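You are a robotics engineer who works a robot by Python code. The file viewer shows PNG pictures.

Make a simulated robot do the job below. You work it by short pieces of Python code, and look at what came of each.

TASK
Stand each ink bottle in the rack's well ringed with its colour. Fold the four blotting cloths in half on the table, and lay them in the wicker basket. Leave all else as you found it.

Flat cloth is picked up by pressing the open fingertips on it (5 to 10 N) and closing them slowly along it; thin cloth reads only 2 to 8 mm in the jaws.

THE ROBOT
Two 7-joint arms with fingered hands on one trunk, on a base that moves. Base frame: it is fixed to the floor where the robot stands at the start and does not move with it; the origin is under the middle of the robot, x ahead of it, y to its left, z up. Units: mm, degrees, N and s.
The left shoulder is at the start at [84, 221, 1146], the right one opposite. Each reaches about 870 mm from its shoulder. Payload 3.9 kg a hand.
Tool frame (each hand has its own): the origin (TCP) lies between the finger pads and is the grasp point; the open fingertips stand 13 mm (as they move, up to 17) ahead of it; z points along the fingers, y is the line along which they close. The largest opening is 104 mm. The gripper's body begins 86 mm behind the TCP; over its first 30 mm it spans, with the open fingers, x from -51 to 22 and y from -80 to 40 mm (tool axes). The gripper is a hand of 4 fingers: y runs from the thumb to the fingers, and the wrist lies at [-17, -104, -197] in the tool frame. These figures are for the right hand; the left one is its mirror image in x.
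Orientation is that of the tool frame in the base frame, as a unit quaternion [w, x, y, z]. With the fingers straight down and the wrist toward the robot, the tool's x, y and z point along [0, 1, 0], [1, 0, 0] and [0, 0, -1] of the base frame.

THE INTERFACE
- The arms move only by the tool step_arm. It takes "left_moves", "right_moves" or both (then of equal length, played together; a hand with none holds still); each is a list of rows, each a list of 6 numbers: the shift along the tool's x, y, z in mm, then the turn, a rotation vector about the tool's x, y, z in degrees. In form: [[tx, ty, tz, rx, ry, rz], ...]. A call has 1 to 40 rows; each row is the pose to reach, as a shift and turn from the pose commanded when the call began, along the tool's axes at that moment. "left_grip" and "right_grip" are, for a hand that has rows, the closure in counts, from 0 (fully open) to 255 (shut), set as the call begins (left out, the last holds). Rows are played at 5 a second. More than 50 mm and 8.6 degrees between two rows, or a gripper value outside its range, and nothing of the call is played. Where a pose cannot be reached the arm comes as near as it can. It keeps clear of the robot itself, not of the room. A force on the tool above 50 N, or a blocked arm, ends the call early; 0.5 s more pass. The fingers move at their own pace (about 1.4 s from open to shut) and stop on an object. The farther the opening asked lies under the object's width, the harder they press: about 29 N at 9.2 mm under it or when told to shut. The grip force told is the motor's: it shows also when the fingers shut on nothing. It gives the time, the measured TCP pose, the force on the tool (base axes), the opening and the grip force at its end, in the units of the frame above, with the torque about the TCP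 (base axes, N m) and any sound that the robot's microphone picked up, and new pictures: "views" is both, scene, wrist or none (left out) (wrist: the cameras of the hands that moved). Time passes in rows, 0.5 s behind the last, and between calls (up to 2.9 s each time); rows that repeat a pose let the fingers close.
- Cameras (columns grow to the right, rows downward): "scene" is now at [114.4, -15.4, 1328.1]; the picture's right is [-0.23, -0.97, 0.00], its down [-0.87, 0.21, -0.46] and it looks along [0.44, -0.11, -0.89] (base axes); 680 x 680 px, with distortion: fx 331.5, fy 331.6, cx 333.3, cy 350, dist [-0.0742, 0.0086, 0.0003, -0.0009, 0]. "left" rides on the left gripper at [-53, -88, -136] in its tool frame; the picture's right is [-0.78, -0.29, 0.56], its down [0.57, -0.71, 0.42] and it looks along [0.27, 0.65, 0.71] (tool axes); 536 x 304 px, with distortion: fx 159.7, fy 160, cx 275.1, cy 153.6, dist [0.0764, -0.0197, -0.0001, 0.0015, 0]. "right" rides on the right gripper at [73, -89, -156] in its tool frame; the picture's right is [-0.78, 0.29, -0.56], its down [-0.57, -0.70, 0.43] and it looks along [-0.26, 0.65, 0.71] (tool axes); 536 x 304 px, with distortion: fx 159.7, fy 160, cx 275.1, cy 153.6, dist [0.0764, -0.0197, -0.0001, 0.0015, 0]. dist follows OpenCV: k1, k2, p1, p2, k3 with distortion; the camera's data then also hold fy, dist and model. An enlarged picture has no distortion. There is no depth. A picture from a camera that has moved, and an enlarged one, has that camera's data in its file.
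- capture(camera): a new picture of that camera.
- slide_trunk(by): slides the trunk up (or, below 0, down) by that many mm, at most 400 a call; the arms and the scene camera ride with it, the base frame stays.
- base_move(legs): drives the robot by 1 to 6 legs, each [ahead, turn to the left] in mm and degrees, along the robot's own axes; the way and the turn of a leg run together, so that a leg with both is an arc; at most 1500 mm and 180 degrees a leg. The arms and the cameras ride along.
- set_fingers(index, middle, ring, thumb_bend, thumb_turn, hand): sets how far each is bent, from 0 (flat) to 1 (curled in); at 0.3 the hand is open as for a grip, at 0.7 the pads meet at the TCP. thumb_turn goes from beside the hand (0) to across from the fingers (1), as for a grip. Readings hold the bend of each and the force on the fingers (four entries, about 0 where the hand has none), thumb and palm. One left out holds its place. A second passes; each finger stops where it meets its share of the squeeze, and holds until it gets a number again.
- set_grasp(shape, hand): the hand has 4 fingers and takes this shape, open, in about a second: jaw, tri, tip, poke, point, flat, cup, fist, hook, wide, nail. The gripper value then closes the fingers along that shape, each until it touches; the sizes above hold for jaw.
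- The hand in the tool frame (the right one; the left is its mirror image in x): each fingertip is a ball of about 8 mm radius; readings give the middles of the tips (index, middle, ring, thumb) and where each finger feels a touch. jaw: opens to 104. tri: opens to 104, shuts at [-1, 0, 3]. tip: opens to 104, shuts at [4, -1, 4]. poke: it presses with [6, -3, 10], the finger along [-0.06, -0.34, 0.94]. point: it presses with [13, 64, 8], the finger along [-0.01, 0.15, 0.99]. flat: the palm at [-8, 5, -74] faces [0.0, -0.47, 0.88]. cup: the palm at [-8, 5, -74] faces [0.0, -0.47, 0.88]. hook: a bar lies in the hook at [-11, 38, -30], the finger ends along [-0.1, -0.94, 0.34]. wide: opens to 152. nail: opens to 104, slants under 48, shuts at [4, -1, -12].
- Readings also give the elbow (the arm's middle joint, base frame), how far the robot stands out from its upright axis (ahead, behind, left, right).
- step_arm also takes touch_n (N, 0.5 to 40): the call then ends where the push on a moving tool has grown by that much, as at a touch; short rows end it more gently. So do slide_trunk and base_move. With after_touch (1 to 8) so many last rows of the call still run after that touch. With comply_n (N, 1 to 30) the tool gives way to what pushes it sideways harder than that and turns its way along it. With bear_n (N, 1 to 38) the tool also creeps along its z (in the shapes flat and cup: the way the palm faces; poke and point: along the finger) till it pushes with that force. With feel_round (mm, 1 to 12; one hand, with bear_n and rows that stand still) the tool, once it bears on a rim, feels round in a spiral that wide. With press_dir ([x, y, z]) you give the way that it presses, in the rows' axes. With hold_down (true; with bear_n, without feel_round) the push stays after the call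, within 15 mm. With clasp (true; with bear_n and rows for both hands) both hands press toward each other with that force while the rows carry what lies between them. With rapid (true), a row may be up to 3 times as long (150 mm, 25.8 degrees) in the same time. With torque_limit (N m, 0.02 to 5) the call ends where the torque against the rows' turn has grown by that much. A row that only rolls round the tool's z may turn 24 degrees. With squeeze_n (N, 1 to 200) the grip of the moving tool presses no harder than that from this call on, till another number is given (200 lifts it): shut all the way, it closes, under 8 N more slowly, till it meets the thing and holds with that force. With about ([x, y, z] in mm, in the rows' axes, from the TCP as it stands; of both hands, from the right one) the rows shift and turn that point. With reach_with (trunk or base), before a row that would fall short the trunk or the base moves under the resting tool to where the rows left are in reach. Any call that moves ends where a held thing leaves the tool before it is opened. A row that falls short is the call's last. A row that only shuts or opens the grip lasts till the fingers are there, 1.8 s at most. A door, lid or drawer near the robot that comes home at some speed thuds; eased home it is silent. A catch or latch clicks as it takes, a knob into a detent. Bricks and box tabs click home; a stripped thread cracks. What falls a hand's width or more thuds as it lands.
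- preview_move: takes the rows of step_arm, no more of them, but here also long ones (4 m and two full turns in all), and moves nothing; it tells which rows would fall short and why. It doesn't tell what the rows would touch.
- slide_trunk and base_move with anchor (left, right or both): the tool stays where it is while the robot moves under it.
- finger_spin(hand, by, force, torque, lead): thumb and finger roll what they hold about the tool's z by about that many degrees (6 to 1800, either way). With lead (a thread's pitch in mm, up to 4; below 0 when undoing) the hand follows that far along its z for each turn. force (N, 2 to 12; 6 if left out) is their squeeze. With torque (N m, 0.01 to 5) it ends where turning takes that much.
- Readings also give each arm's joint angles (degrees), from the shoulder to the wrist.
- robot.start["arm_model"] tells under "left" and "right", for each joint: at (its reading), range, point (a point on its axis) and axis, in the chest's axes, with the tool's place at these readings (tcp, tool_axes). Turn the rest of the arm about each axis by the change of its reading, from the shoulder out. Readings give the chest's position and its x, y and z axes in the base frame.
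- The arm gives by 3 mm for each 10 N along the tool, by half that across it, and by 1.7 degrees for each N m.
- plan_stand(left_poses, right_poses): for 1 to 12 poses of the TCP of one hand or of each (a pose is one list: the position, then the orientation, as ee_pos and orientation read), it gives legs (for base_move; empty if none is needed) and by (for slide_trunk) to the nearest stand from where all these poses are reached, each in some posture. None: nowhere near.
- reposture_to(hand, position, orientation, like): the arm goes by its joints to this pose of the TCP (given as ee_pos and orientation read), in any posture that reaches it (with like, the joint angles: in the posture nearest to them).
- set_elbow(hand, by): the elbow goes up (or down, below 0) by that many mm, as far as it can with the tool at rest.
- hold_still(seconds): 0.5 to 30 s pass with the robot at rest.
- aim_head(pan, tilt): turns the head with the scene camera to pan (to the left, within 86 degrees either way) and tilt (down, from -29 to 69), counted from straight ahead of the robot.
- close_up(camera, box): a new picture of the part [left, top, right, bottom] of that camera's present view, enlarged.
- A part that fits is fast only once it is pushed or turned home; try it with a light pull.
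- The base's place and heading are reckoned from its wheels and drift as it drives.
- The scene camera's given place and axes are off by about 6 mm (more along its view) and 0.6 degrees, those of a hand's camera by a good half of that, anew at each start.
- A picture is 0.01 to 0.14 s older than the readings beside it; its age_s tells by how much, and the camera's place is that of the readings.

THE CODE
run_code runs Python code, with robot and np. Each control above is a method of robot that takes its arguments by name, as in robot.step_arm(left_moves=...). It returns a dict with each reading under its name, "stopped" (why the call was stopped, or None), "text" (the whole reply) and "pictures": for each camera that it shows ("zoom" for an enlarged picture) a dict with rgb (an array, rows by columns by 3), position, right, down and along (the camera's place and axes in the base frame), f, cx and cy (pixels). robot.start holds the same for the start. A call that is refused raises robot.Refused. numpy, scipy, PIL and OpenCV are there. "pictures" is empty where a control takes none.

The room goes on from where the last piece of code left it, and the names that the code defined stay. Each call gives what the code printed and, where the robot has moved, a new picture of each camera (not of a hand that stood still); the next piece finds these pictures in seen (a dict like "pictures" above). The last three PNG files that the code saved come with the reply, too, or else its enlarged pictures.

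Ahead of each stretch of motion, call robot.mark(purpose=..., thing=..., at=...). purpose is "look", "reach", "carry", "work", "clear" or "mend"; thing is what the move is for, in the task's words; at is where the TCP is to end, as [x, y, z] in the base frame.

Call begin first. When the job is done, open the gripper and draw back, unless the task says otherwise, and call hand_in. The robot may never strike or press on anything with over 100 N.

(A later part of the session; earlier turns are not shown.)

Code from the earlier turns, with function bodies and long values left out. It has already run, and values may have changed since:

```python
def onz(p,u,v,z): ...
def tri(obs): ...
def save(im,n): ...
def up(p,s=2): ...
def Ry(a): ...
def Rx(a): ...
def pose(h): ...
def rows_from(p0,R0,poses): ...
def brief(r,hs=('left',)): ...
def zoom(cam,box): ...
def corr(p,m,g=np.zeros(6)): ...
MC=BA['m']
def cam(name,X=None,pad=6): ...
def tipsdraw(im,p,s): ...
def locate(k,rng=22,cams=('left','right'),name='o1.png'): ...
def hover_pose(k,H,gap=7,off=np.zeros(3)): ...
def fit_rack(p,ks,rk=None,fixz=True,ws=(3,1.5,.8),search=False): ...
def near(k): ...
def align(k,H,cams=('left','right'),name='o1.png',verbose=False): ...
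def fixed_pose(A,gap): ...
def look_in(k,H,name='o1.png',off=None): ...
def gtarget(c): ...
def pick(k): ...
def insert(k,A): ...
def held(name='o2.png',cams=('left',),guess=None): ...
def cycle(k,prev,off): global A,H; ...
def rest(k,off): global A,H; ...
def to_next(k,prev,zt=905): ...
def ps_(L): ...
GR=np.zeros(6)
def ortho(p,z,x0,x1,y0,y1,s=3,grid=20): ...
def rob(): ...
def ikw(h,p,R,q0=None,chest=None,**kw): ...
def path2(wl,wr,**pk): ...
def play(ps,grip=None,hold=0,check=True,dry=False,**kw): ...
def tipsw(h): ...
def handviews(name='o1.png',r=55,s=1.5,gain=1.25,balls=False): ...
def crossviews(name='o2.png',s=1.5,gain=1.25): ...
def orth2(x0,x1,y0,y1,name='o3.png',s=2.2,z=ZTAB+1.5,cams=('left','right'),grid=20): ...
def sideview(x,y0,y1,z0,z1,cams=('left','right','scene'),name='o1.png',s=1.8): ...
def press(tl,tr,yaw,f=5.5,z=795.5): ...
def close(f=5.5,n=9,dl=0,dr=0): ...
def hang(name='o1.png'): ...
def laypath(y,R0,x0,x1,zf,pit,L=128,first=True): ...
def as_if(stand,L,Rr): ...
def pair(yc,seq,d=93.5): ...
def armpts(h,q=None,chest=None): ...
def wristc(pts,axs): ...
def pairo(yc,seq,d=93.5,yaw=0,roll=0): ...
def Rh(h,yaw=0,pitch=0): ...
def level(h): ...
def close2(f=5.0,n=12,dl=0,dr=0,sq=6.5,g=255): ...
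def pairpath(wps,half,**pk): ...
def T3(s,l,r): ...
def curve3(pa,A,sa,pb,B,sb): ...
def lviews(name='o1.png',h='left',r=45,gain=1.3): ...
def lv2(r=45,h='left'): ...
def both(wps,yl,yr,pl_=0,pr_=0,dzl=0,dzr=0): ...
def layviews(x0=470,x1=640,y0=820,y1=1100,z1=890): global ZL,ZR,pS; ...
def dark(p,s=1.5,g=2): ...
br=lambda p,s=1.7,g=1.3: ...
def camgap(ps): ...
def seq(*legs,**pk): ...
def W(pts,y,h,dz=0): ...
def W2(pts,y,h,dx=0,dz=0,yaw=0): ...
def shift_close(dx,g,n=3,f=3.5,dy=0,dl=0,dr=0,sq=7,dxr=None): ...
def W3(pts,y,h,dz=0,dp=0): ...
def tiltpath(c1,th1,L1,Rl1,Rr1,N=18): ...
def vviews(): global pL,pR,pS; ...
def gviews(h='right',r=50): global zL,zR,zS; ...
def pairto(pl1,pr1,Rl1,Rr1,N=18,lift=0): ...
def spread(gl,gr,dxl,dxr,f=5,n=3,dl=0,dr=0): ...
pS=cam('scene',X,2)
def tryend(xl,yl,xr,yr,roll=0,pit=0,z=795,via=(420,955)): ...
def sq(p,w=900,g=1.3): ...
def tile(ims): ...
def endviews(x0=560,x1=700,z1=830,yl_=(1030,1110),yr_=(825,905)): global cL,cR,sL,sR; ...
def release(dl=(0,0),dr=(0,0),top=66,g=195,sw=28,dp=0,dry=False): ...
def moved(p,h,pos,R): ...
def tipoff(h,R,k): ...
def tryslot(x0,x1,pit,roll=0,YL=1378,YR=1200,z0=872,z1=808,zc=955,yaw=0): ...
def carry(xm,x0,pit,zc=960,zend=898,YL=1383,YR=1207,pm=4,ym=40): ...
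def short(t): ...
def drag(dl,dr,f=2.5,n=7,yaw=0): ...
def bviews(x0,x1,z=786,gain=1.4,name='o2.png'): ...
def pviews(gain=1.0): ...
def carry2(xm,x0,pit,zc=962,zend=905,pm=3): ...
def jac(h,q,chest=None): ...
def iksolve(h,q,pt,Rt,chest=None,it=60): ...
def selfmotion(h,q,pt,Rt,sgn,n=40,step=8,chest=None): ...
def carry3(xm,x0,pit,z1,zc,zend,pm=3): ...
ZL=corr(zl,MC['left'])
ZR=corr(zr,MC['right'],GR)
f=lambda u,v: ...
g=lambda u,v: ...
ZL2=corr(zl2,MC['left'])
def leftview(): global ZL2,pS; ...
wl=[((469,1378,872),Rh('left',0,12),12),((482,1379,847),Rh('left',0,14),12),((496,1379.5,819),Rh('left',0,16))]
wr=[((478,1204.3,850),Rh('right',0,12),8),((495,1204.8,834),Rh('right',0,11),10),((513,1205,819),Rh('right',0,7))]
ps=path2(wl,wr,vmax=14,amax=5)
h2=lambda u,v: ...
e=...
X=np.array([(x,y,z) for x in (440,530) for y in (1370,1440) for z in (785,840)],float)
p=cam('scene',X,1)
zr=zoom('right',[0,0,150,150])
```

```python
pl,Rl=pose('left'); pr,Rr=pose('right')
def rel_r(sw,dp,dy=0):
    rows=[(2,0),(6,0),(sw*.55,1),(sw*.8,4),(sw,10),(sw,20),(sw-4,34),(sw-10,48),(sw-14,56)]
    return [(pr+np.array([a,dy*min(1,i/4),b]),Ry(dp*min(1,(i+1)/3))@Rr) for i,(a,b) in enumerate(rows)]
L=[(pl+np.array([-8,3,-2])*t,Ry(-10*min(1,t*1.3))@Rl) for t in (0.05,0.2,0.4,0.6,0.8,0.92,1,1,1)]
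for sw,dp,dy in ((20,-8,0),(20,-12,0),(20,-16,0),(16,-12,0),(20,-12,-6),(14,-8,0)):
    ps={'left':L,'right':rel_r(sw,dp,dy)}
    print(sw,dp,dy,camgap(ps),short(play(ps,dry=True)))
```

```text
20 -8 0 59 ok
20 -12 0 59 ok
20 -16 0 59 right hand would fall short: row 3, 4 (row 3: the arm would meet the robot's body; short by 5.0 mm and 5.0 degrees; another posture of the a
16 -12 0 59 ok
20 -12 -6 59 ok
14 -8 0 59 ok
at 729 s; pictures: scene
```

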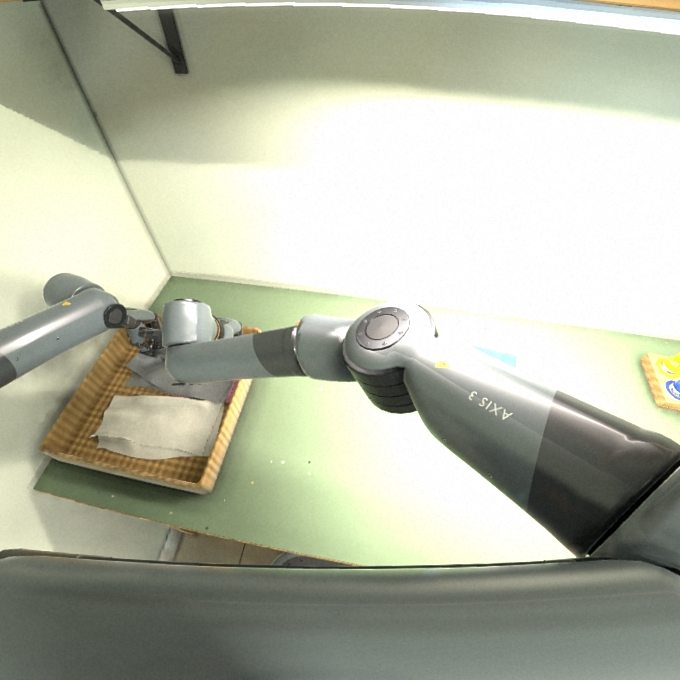

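```python
ps={'left':L,'right':rel_r(20,-8,0)}
a={h+'_moves':rows_from(*pose(h),v) for h,v in ps.items()}
robot.mark(purpose='clear',thing='grey blotting cloth',at=list(ps['right'][-1][0]))
r=brief(robot.step_arm(**a,left_grip=150,right_grip=195,squeeze_n=20),('left','right'))
leftview(); zr=zoom('right',[0,20,310,300]); ZR=corr(zr,MC['right'],GR); save(np.clip(up(zr,2.5)*1.3,0,255).astype(np.uint8),'o2.png'); print(tipsw('left').round())
```

```text
t=731.6 stopped=None
 left: pos [488.5, 1383.1, 817.2] q [-0.031, 0.706, 0.706, -0.044] F [0.2, -0.1, 0.3] M [0.03, 0.04, 0.0] w 42.0 gf 0.1
   tips [[-8.7, 30.4, 4.4], [10.7, 29.7, 4.1], [29.8, -7.0, -54.2], [-0.3, -29.8, 3.7]] ff [0.0, 0.0, 0.1, 0.0, 0.0, 0.0] j [20.6, 78.1, -46.9, 97.6, 64.3, -35.4, 21.2]
 right: pos [518.9, 1204.7, 874.4] q [-0.008, 0.706, 0.708, 0.012] F [0.5, -0.5, -0.2] M [0.08, 0.07, 0.05] w 24.4 gf 0.1
   tips [[8.7, 20.5, 3.6], [-11.6, 20.0, 4.2], [-29.8, -6.8, -53.4], [0.3, -21.8, 2.8]] ff [0.0, 0.0, 0.0, 0.1, 0.0, 0.0] j [84.0, -7.7, -96.9, 60.1, 49.5, -72.9, 109.4]
  left joints allow a turn about the tool's z of: [90.0, -30.0]
  right joints allow a turn about the tool's z of: [10.0, -70.0]
[[ 518. 1374.  810.]
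 [ 518. 1394.  810.]
 [ 458. 1383.  817.]]
at 732 s; pictures: scene, right, left, o3.png, o1.png, o2.png
```

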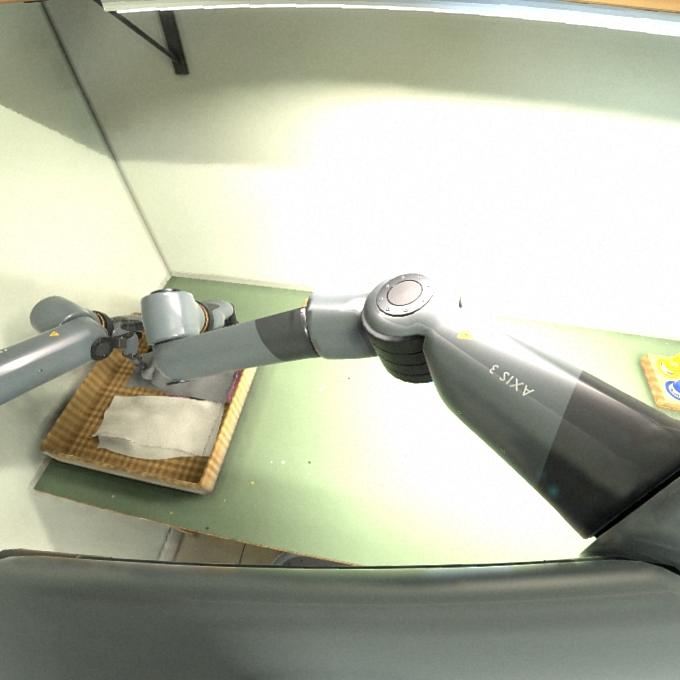

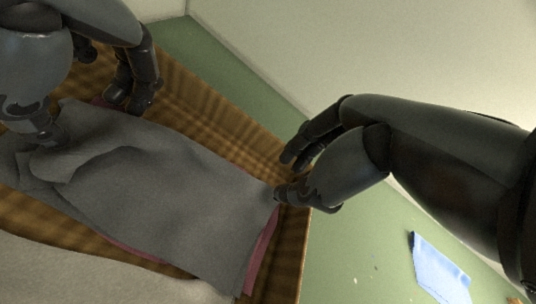

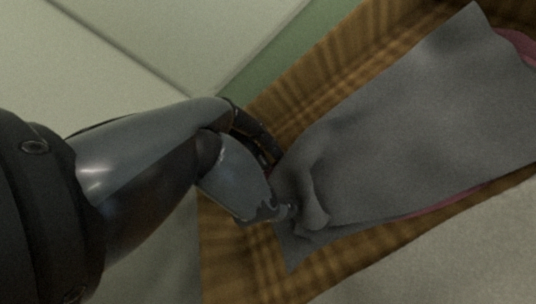

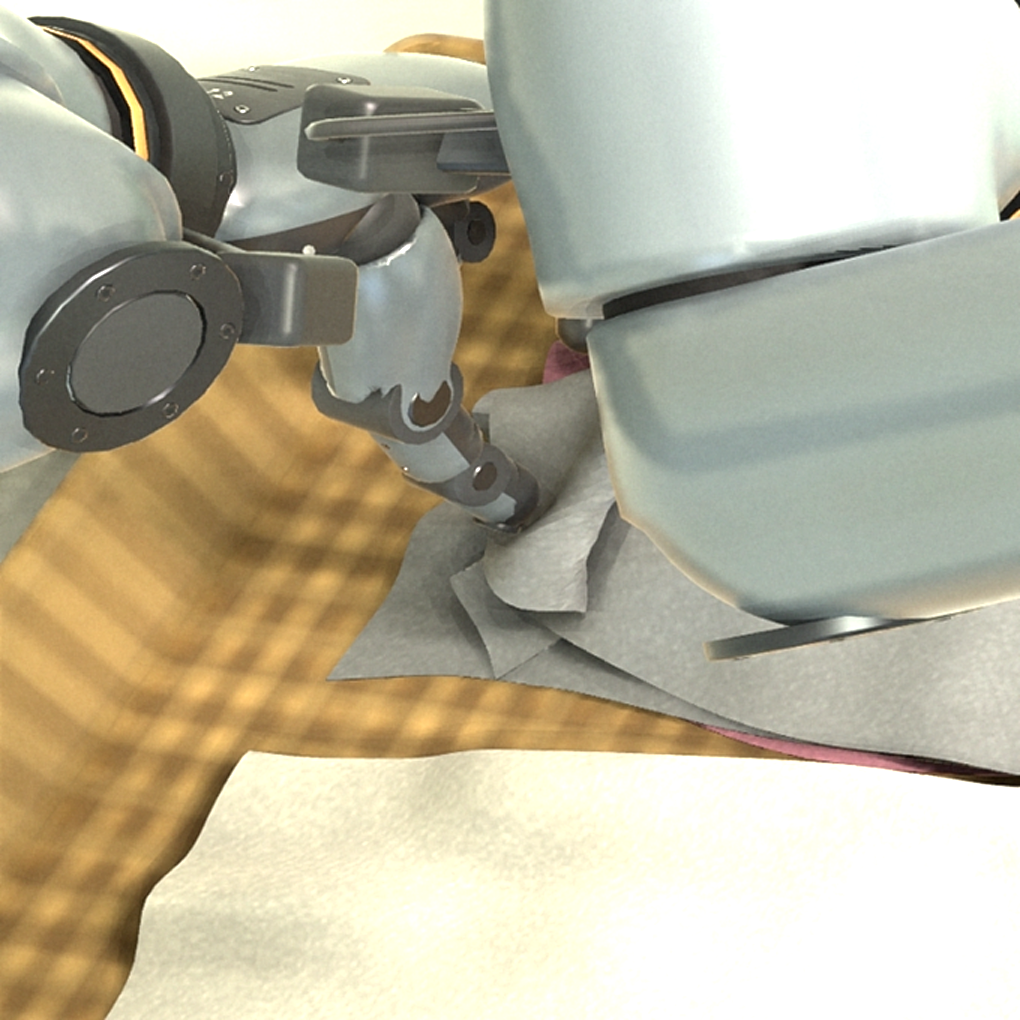

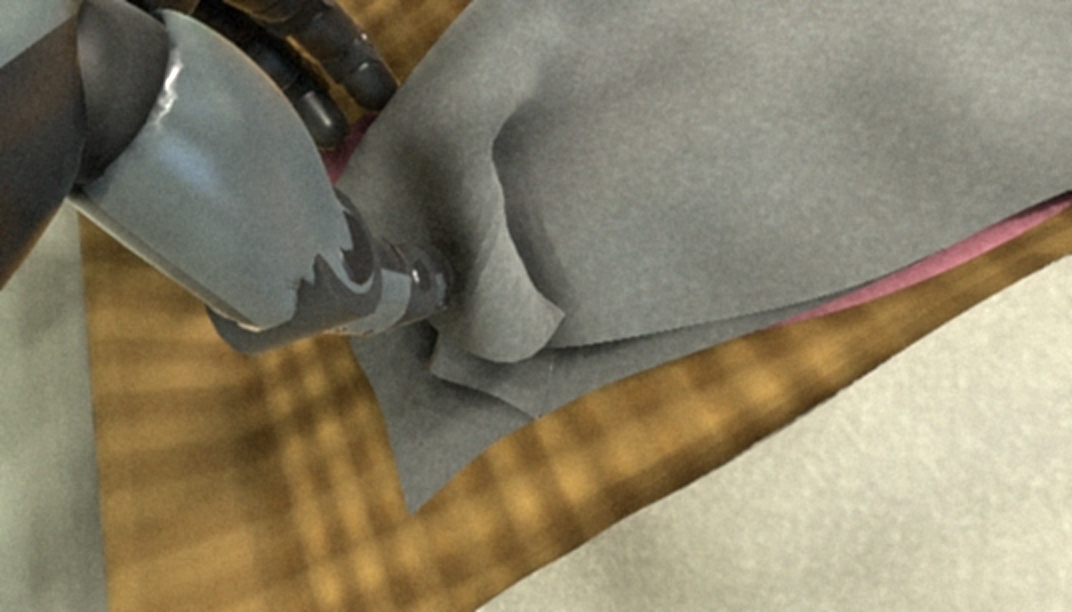

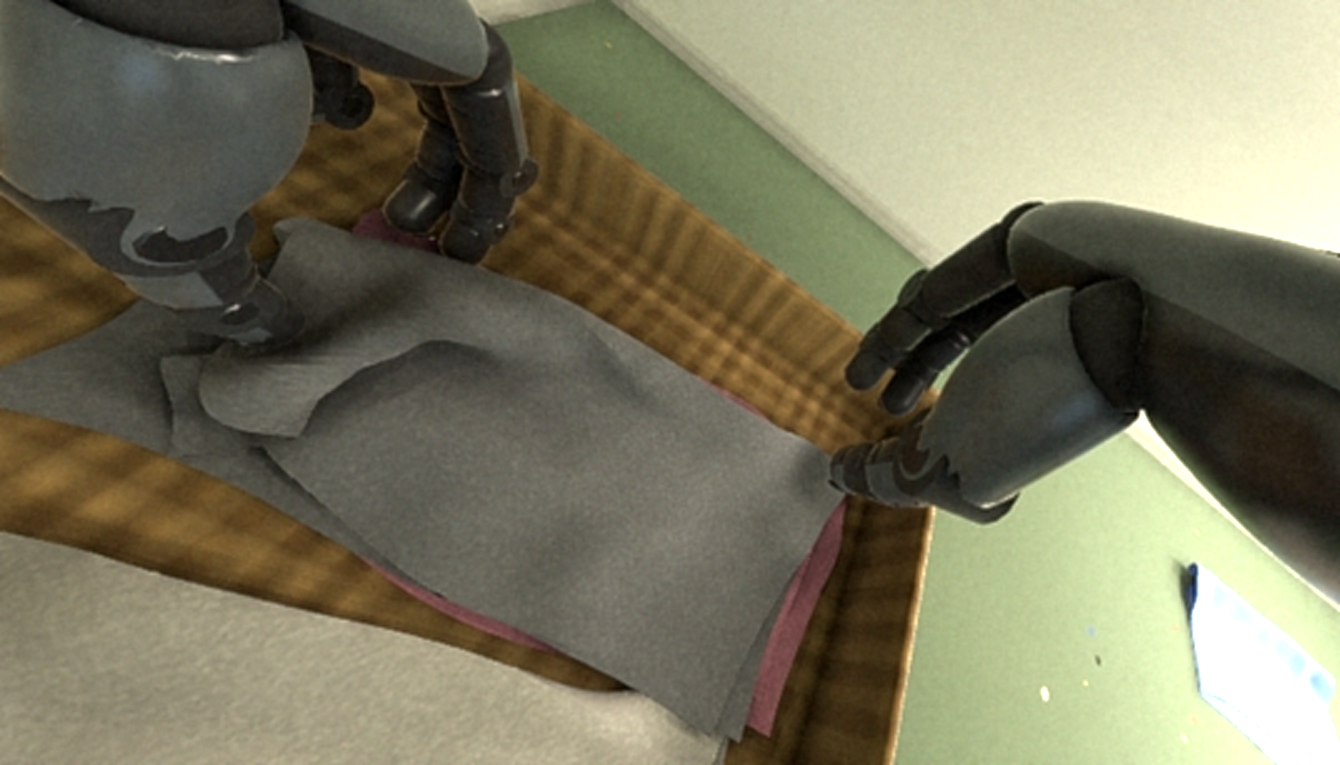

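```python
for nm,a,b,c in (('TL',(540,417),(497,679),(172,458)),('kink',(431,372),(450,577),(160,358)),('ridge end',(564,314),(585,612),(301,436)),('BL',(413,514),(326,680),None),('creaseL',None,(487,395),(283,222)),('ridge top',(497,130),None,(435,340)),('hemkink',(553,352),(560,640),(262,447))):
    obs=[]
    if a: obs.append((ZL2,*h2(*a)))
    if b: obs.append((pS,*g(*b)))
    if c: obs.append((ZR,*f(*c)))
    X,e=tri(obs); print(nm,X.round(1),e)
X=np.array([(x,y,z) for x in (410,510) for y in (1340,1430) for z in (785,825)],float)
p=cam('scene',X,1); save(np.clip(up(p,1.5)*1.0,0,255).astype(np.uint8),'o3.png')
zr=zoom('right',[0,85,150,215]); save(np.clip(up(zr,1.8)*1.7,0,255).astype(np.uint8),'o2.png')
print(pose('left'))
```

```text
TL [ 424.  1378.   786.8] [1.4, 1.0, 2.1]
kink [ 443.4 1395.2  801.3] [1.8, 0.6, 1.8]
ridge end [ 441.4 1357.2  797.7] [1.8, 0.9, 2.4]
BL [ 415.2 1421.1  789. ] [0.2, 0.2]
creaseL [ 494.  1408.3  810.9] [0.1, 0.1]
ridge top [ 482.1 1346.   818.5] [0.4, 0.4]
hemkink [ 435.7 1365.4  789.8] [2.0, 0.9, 2.4]
(array([ 488.5, 1383.1,  817.2]), array([[-0.  ,  0.99, -0.11],
       [ 1.  , -0.  , -0.02],
       [-0.02, -0.11, -0.99]]))
at 732 s; pictures: o3.png, o2.png
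```

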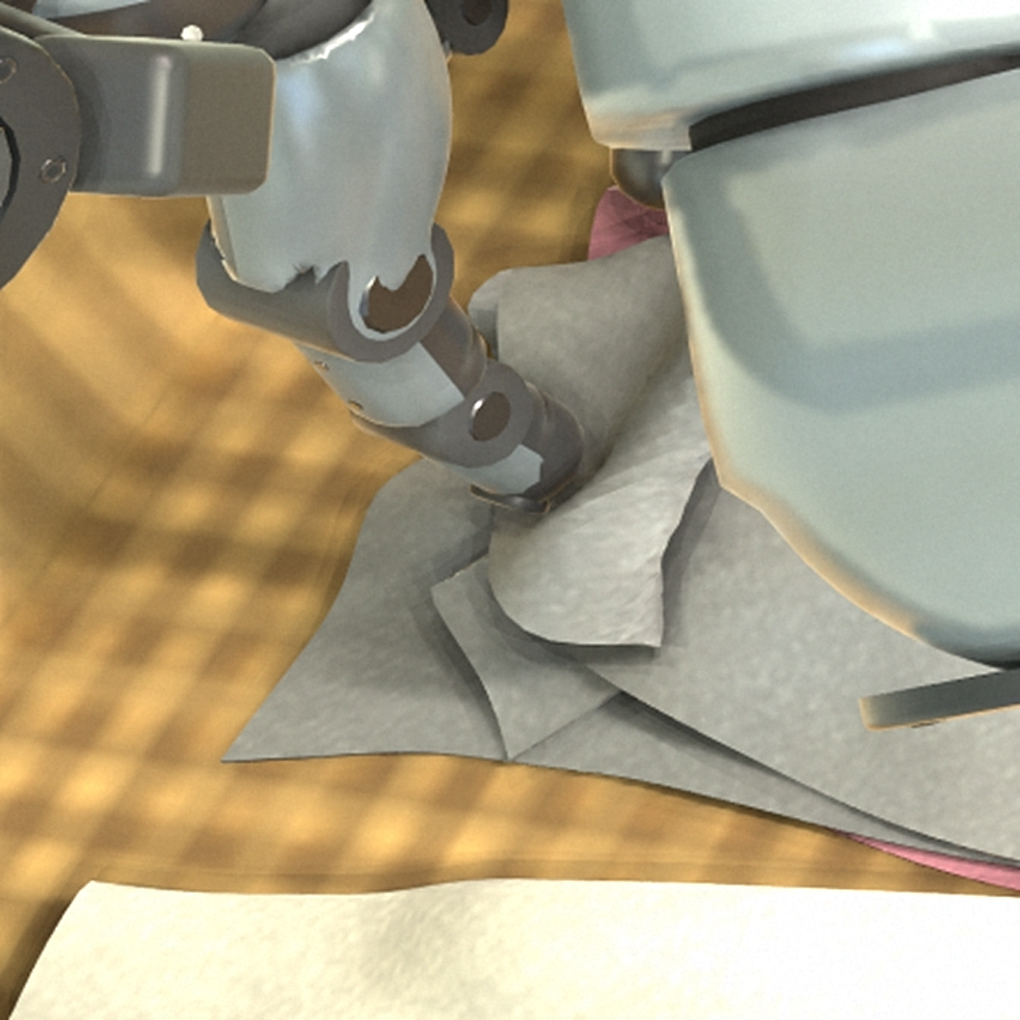

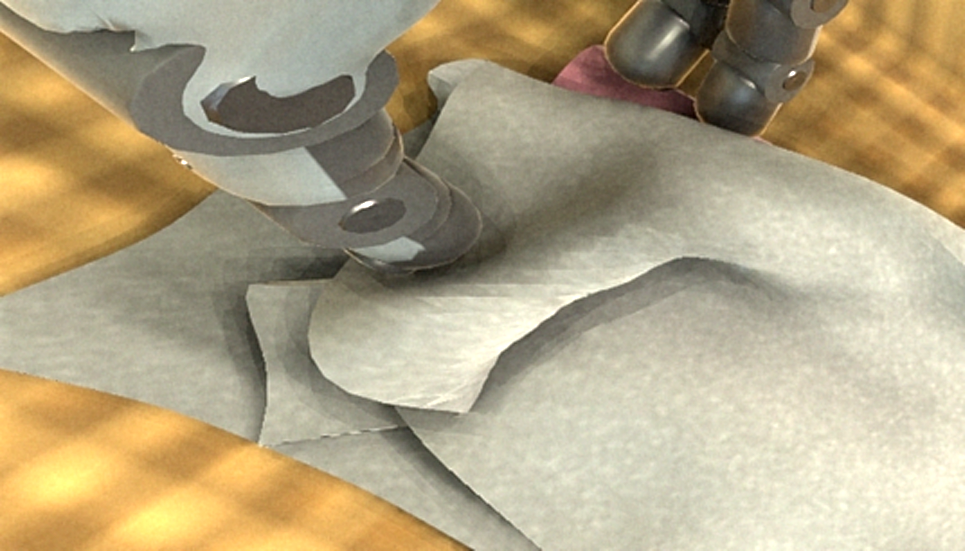

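```python
pl,Rl=pose('left')
wl=[(pl+[1,3,-4],Rh('left',0,-1),2),(pl+[6,20,-5],Rx(6)@Rh('left',0,-3),6),(pl+[8,36,-2],Rx(12)@Rh('left',0,-3),8),(pl+[6,30,35],Rx(11)@Rh('left',0,-2),15),(pl+[0,15,60],Rx(6)@Rh('left',0,0))]
ps=path2(wl,None,vmax=12,amax=4)
print(len(ps['left']))
def wallgap(p,R):
    pts=np.array([(51,-69,-129),(51,-69,-90),(51,75,-60),(17+45,-104,-197),(45,-60,-45),(40,0,-50)],float)
    return 1492-(p+pts@R.T)[:,1].max()
print([round(wallgap(*x)) for x in ps['left']])
pr,Rr=pose('right'); print(camgap({'left':ps['left'],'right':[(pr,Rr)]*len(ps['left'])}), short(play(ps,dry=True)))
```

```text
12
[43, 41, 41, 42, 37, 36, 38, 40, 43, 46, 47, 48]
71 ok
at 732 s; pictures: scene
```

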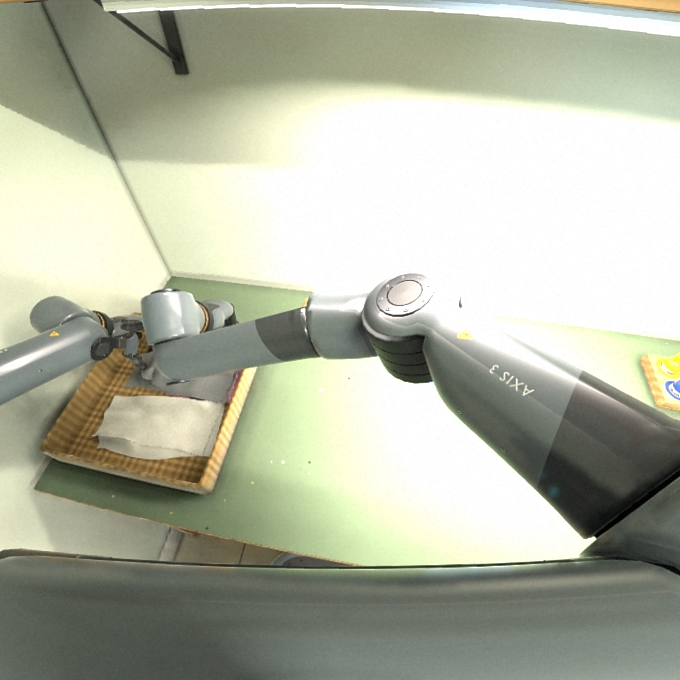

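```python
ps=path2(wl[:3],None,vmax=10,amax=4)
robot.mark(purpose='mend',thing='grey blotting cloth',at=list(ps['left'][-1][0]))
r=brief(play(ps),('left',))
def leftview2():
    global pS,ZL2,ZR
    X=np.array([(x,y,z) for x in (400,540) for y in (1330,1440) for z in (785,825)],float)
    pS=cam('scene',X,1); save(np.clip(up(pS,1.5)*1.0,0,255).astype(np.uint8),'o3.png')
    zl2=zoom('left',[230,130,420,304]); save(np.clip(up(zl2,2)*1.5,0,255).astype(np.uint8),'o1.png'); ZL2=corr(zl2,MC['left'])
    ZR=cam('right',X,0); save(np.clip(up(ZR,2)*1.6,0,255).astype(np.uint8),'o2.png')
leftview2(); print(tipsw('left').round())
```

```text
t=733.4 stopped=None
 left: pos [496.8, 1418.8, 815.2] q [-0.049, 0.705, 0.703, 0.083] F [0.1, -0.3, 0.2] M [0.03, 0.04, 0.01] w 42.0 gf 0.1
   tips [[-8.7, 30.4, 4.4], [10.7, 29.7, 4.1], [29.8, -7.0, -54.2], [-0.3, -29.8, 3.7]] ff [0.1, 0.0, 0.0, 0.1, 0.0, 0.1] j [11.1, 75.1, -41.1, 96.5, 36.4, -28.9, 32.8]
  left joints allow a turn about the tool's z of: [10.0, -50.0]
[[ 527. 1411.  811.]
 [ 527. 1430.  815.]
 [ 467. 1419.  810.]]
at 734 s; pictures: scene, left, o3.png, o1.png, o2.png
```

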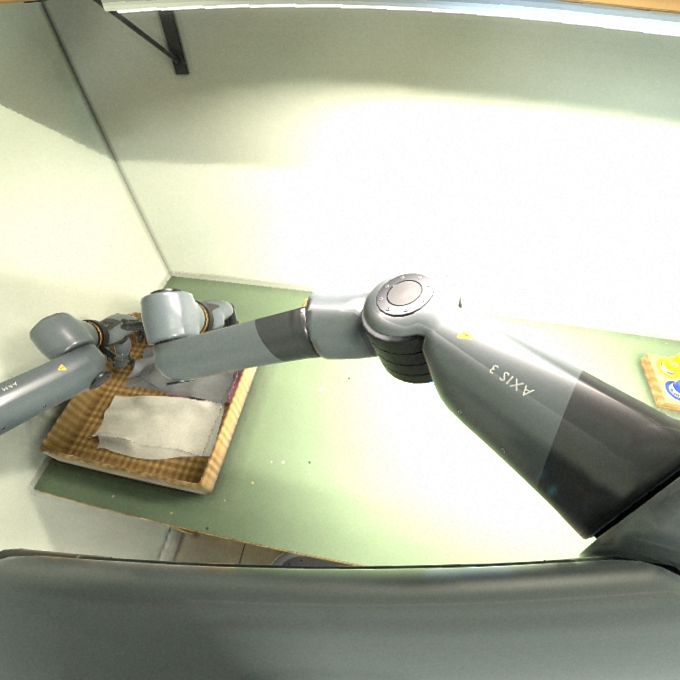

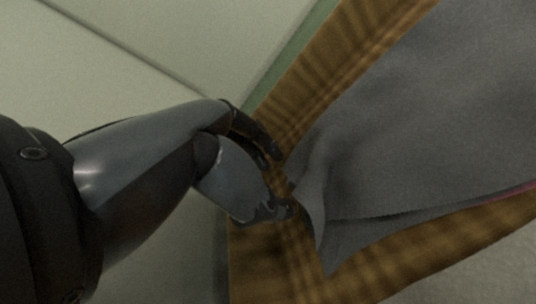

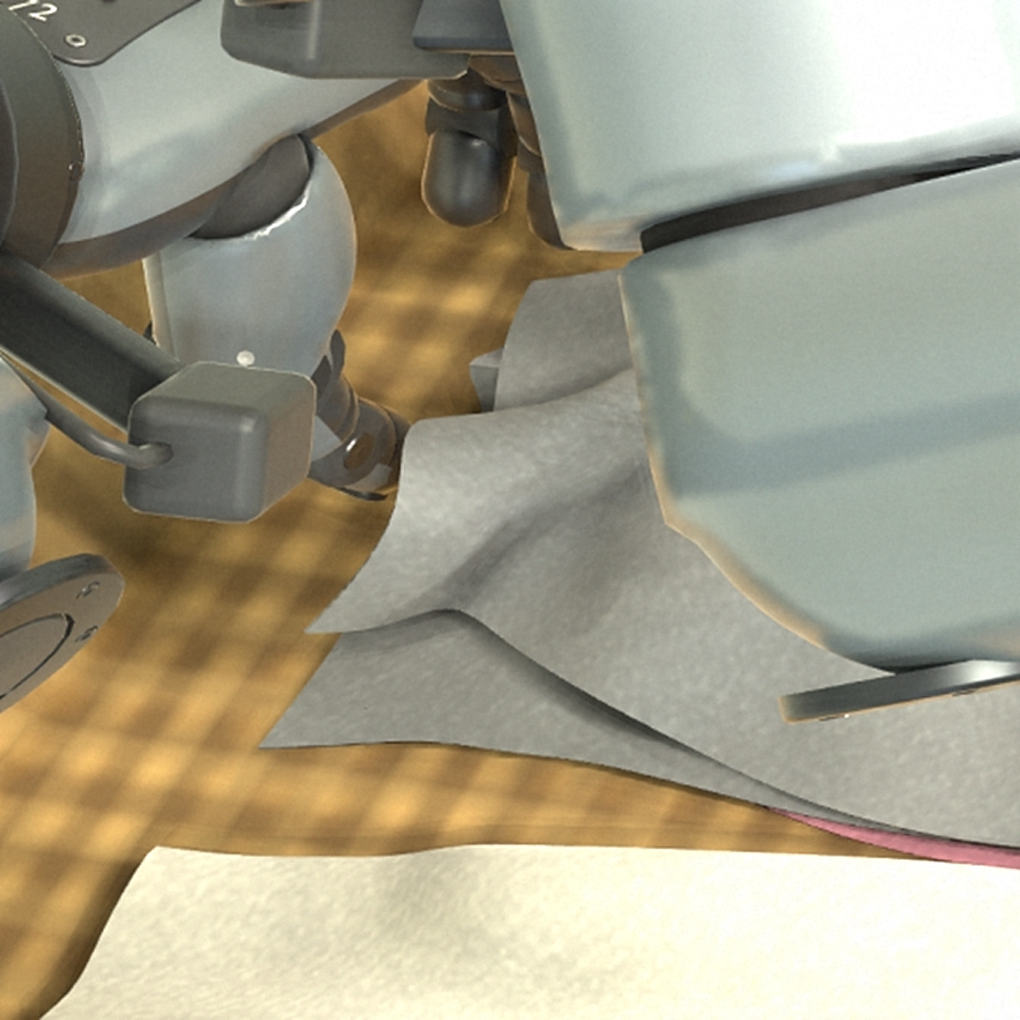

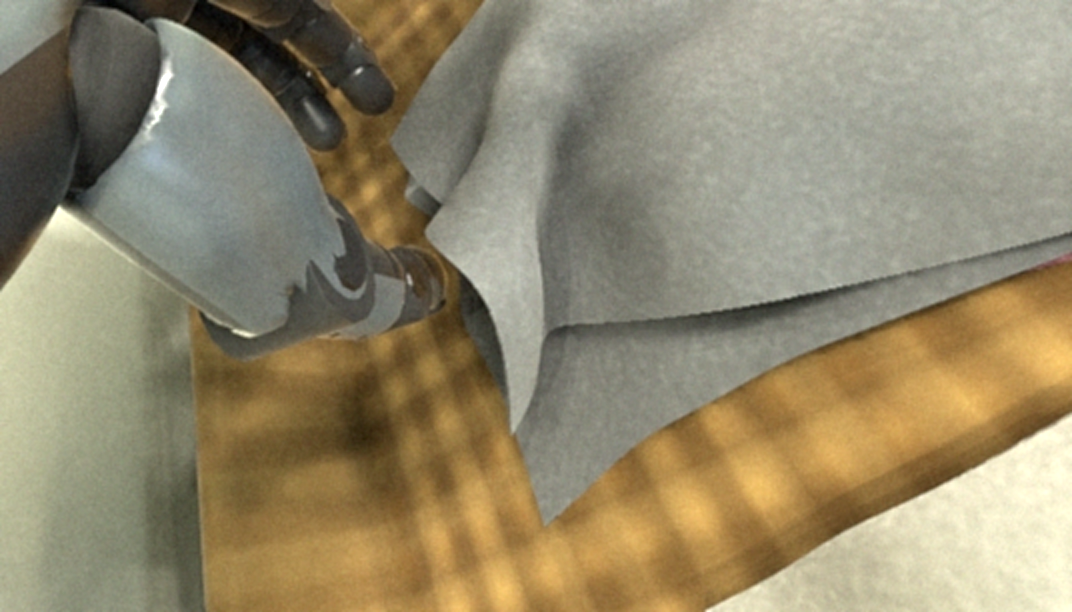

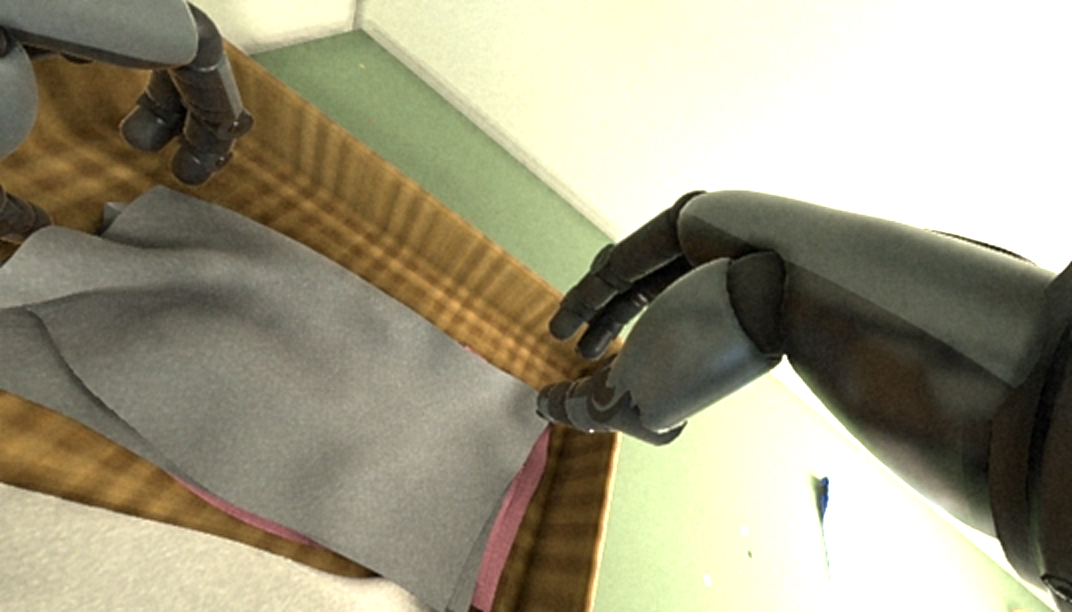

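```python
for nm,a,b in (('TL',(513,434),(305,632)),('BL',(545,526),(259,747)),('hump',(427,232),(412,425)),('crease',(391,145),(532,283)),('hem',(553,327),(455,608))):
    X,e=tri([(ZL2,*h2(*a)),(pS,*g(*b))]); print(nm,X.round(1),e)
```

```text
TL [ 427.4 1404.6  816. ] [0.2, 0.2]
BL [ 414.8 1421.4  790.1] [0.2, 0.2]
hump [ 466.9 1399.1  827.7] [0.4, 0.4]
crease [ 520.7 1419.8  796. ] [0.9, 0.9]
hem [ 446.7 1396.3  795.5] [0.4, 0.4]
at 734 s; pictures: none, as the robot has not moved
```

```python
pl,Rl=pose('left')
Rp=Rx(6)@Rh('left',0,0)
a=([(pl+[-4,0,28],Rx(10)@Rh('left',0,-2),10),((478,1400,850),Rp,8),((468,1396,836),Rp,8),((456,1399,818),Rp,6),((452,1401,808),Rp)],None)
b=([((452,1401,830),Rp,8),((450,1392,880),Rh('left',0,3))],None)
ps=seq(a,b,vmax=14,amax=5); ps.pop('right')
pr,Rr=pose('right'); print(len(ps['left']),camgap({'left':ps['left'],'right':[(pr,Rr)]*len(ps['left'])}),min(wallgap(*x) for x in ps['left']))
robot.mark(purpose='mend',thing='grey blotting cloth',at=[452,1401,808])
r=brief(play(ps,grip=235),('left',))
leftview2()
```

```text
18 91 33.16898136925988
t=737.5 stopped=None
 left: pos [449.7, 1392.4, 880.3] q [-0.015, 0.708, 0.706, -0.028] F [0.1, -0.2, 0.2] M [0.03, 0.03, 0.01] w 7.2 gf 0.2
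   tips [[-8.2, 11.7, 3.5], [10.5, 11.7, 4.5], [29.8, -7.0, -54.2], [-0.1, -13.1, 3.0]] ff [0.1, 0.0, 0.0, 0.0, 0.0, 0.1] j [12.7, 95.4, -41.3, 110.9, 70.9, -28.5, 24.2]
  left joints allow a turn about the tool's z of: [0.0, -50.0]
at 737 s; pictures: scene, left, o3.png, o1.png, o2.png
```

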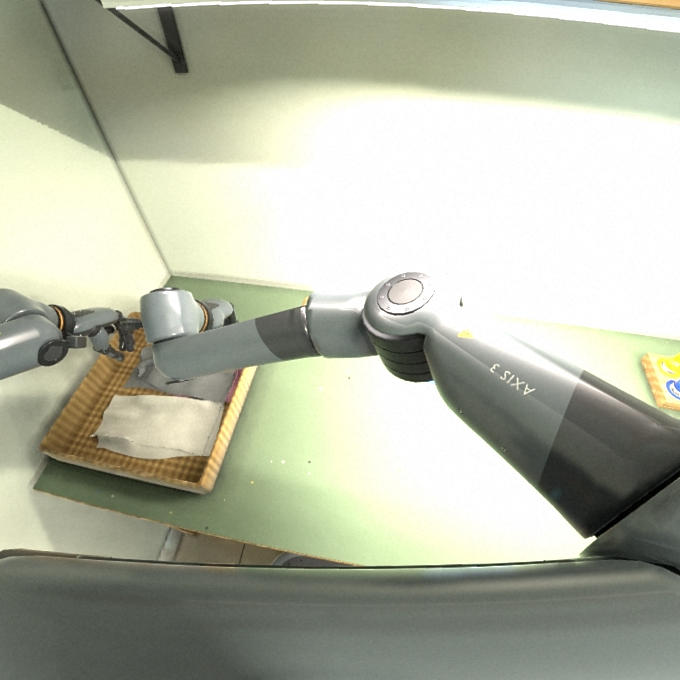

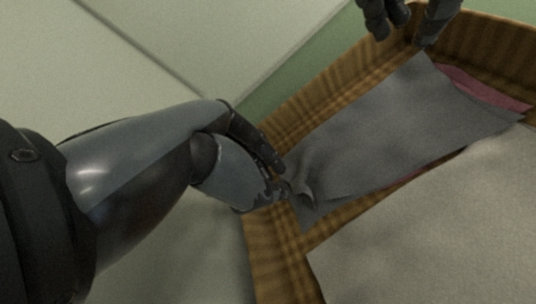

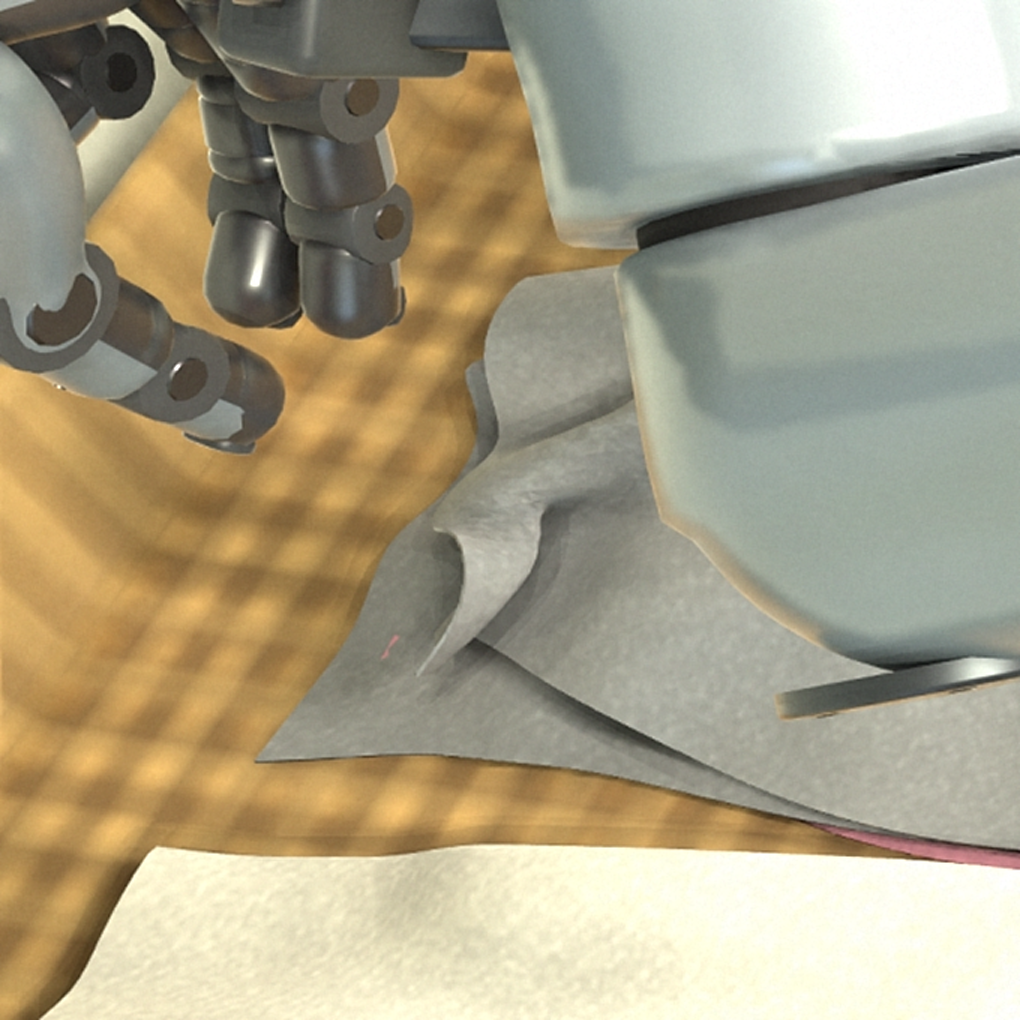

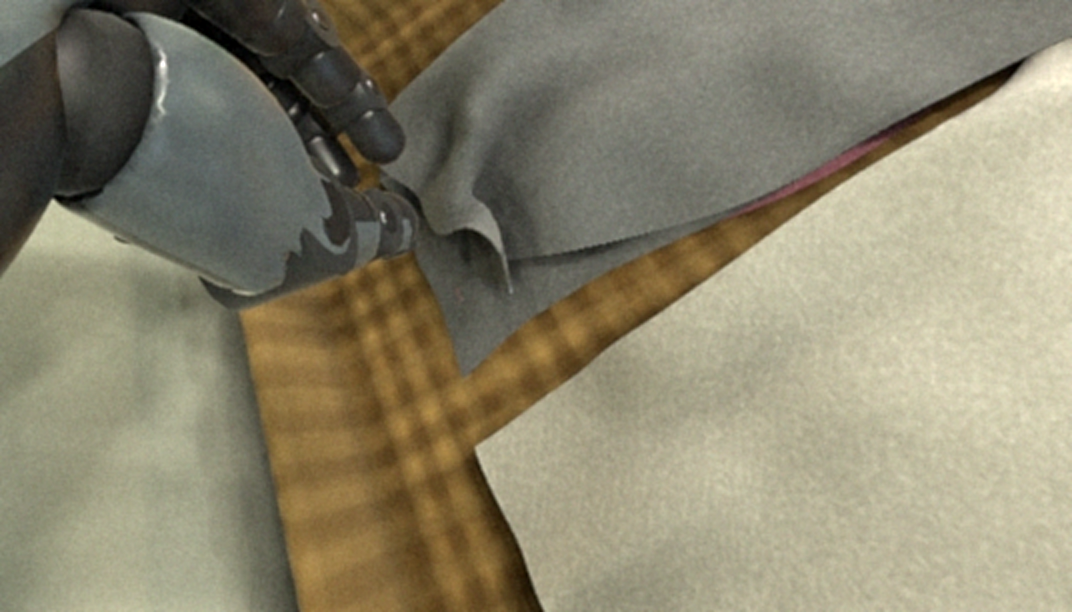

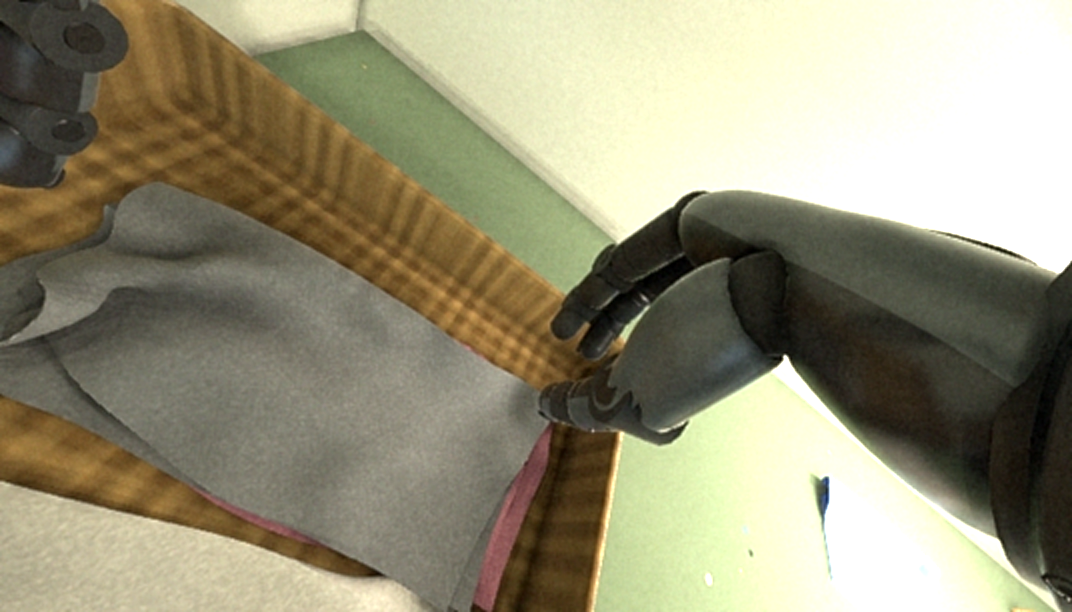

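```python
for nm,a,b in (('TL',(511,292),(417,677)),('BL',(466,377),(256,762)),('kink',(441,235),(433,527)),('ridge',(487,205),(541,515)),('hem',(510,259),(475,640)),('edge',(470,229),(463,555))):
    X,e=tri([(ZL2,*h2(*a)),(pS,*g(*b))]); print(nm,X.round(1),e)
```

```text
TL [ 425.8 1386.5  806.8] [0.5, 0.5]
BL [ 411.6 1420.7  789.6] [0.4, 0.4]
kink [ 457.1 1401.2  806.4] [0.7, 0.7]
ridge [ 458.3 1378.4  810.8] [3.0, 3.0]
hem [ 436.4 1381.9  804.2] [0.4, 0.4]
edge [ 450.7 1388.7  810.8] [0.0, 0.0]
at 737 s; pictures: none, as the robot has not moved
```

```python
Rp=Rx(10)@Rh('left',0,0); Rq=Rx(13)@Rh('left',0,0)
wl=[((444,1362,845),Rp,15),((443,1356,811),Rp,6),((441,1390,809),Rq,5),((437,1424,807),Rq,8),((437,1424,835),Rq,15),((440,1395,885),Rx(4)@Rh('left',0,3))]
ps=path2(wl,None,vmax=14,amax=5)
pr,Rr=pose('right'); print(len(ps['left']),camgap({'left':ps['left'],'right':[(pr,Rr)]*len(ps['left'])}),min(wallgap(*x) for x in ps['left']))
print([np.round(x[0]).astype(int).tolist() for x in ps['left']])
robot.mark(purpose='mend',thing='grey blotting cloth',at=[437,1424,807])
r=brief(play(ps),('left',))
leftview2()
```

```text
19 85 30.41591013622974
[[449, 1391, 878], [448, 1385, 872], [447, 1377, 863], [445, 1368, 852], [444, 1362, 840], [443, 1359, 826], [443, 1358, 813], [442, 1371, 810], [441, 1385, 809], [440, 1399, 808], [438, 1413, 808], [437, 1424, 813], [437, 1424, 827], [437, 1420, 840], [438, 1414, 853], [439, 1407, 865], [439, 1400, 876], [440, 1396, 883], [440, 1395, 885]]
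t=741.6 stopped=None
 left: pos [439.7, 1395.1, 884.5] q [-0.037, 0.705, 0.709, -0.004] F [-0.1, -0.1, 0.2] M [0.01, 0.01, 0.0] w 7.2 gf 0.0
   tips [[-8.2, 11.7, 3.5], [10.5, 11.7, 4.5], [29.8, -7.0, -54.2], [-0.1, -13.1, 3.0]] ff [0.0, 0.1, 0.0, 0.0, 0.0, 0.0] j [10.3, 98.3, -41.6, 114.1, 61.0, -27.5, 32.8]
  left joints allow a turn about the tool's z of: [0.0, -60.0]
at 742 s; pictures: scene, left, o3.png, o1.png, o2.png
```

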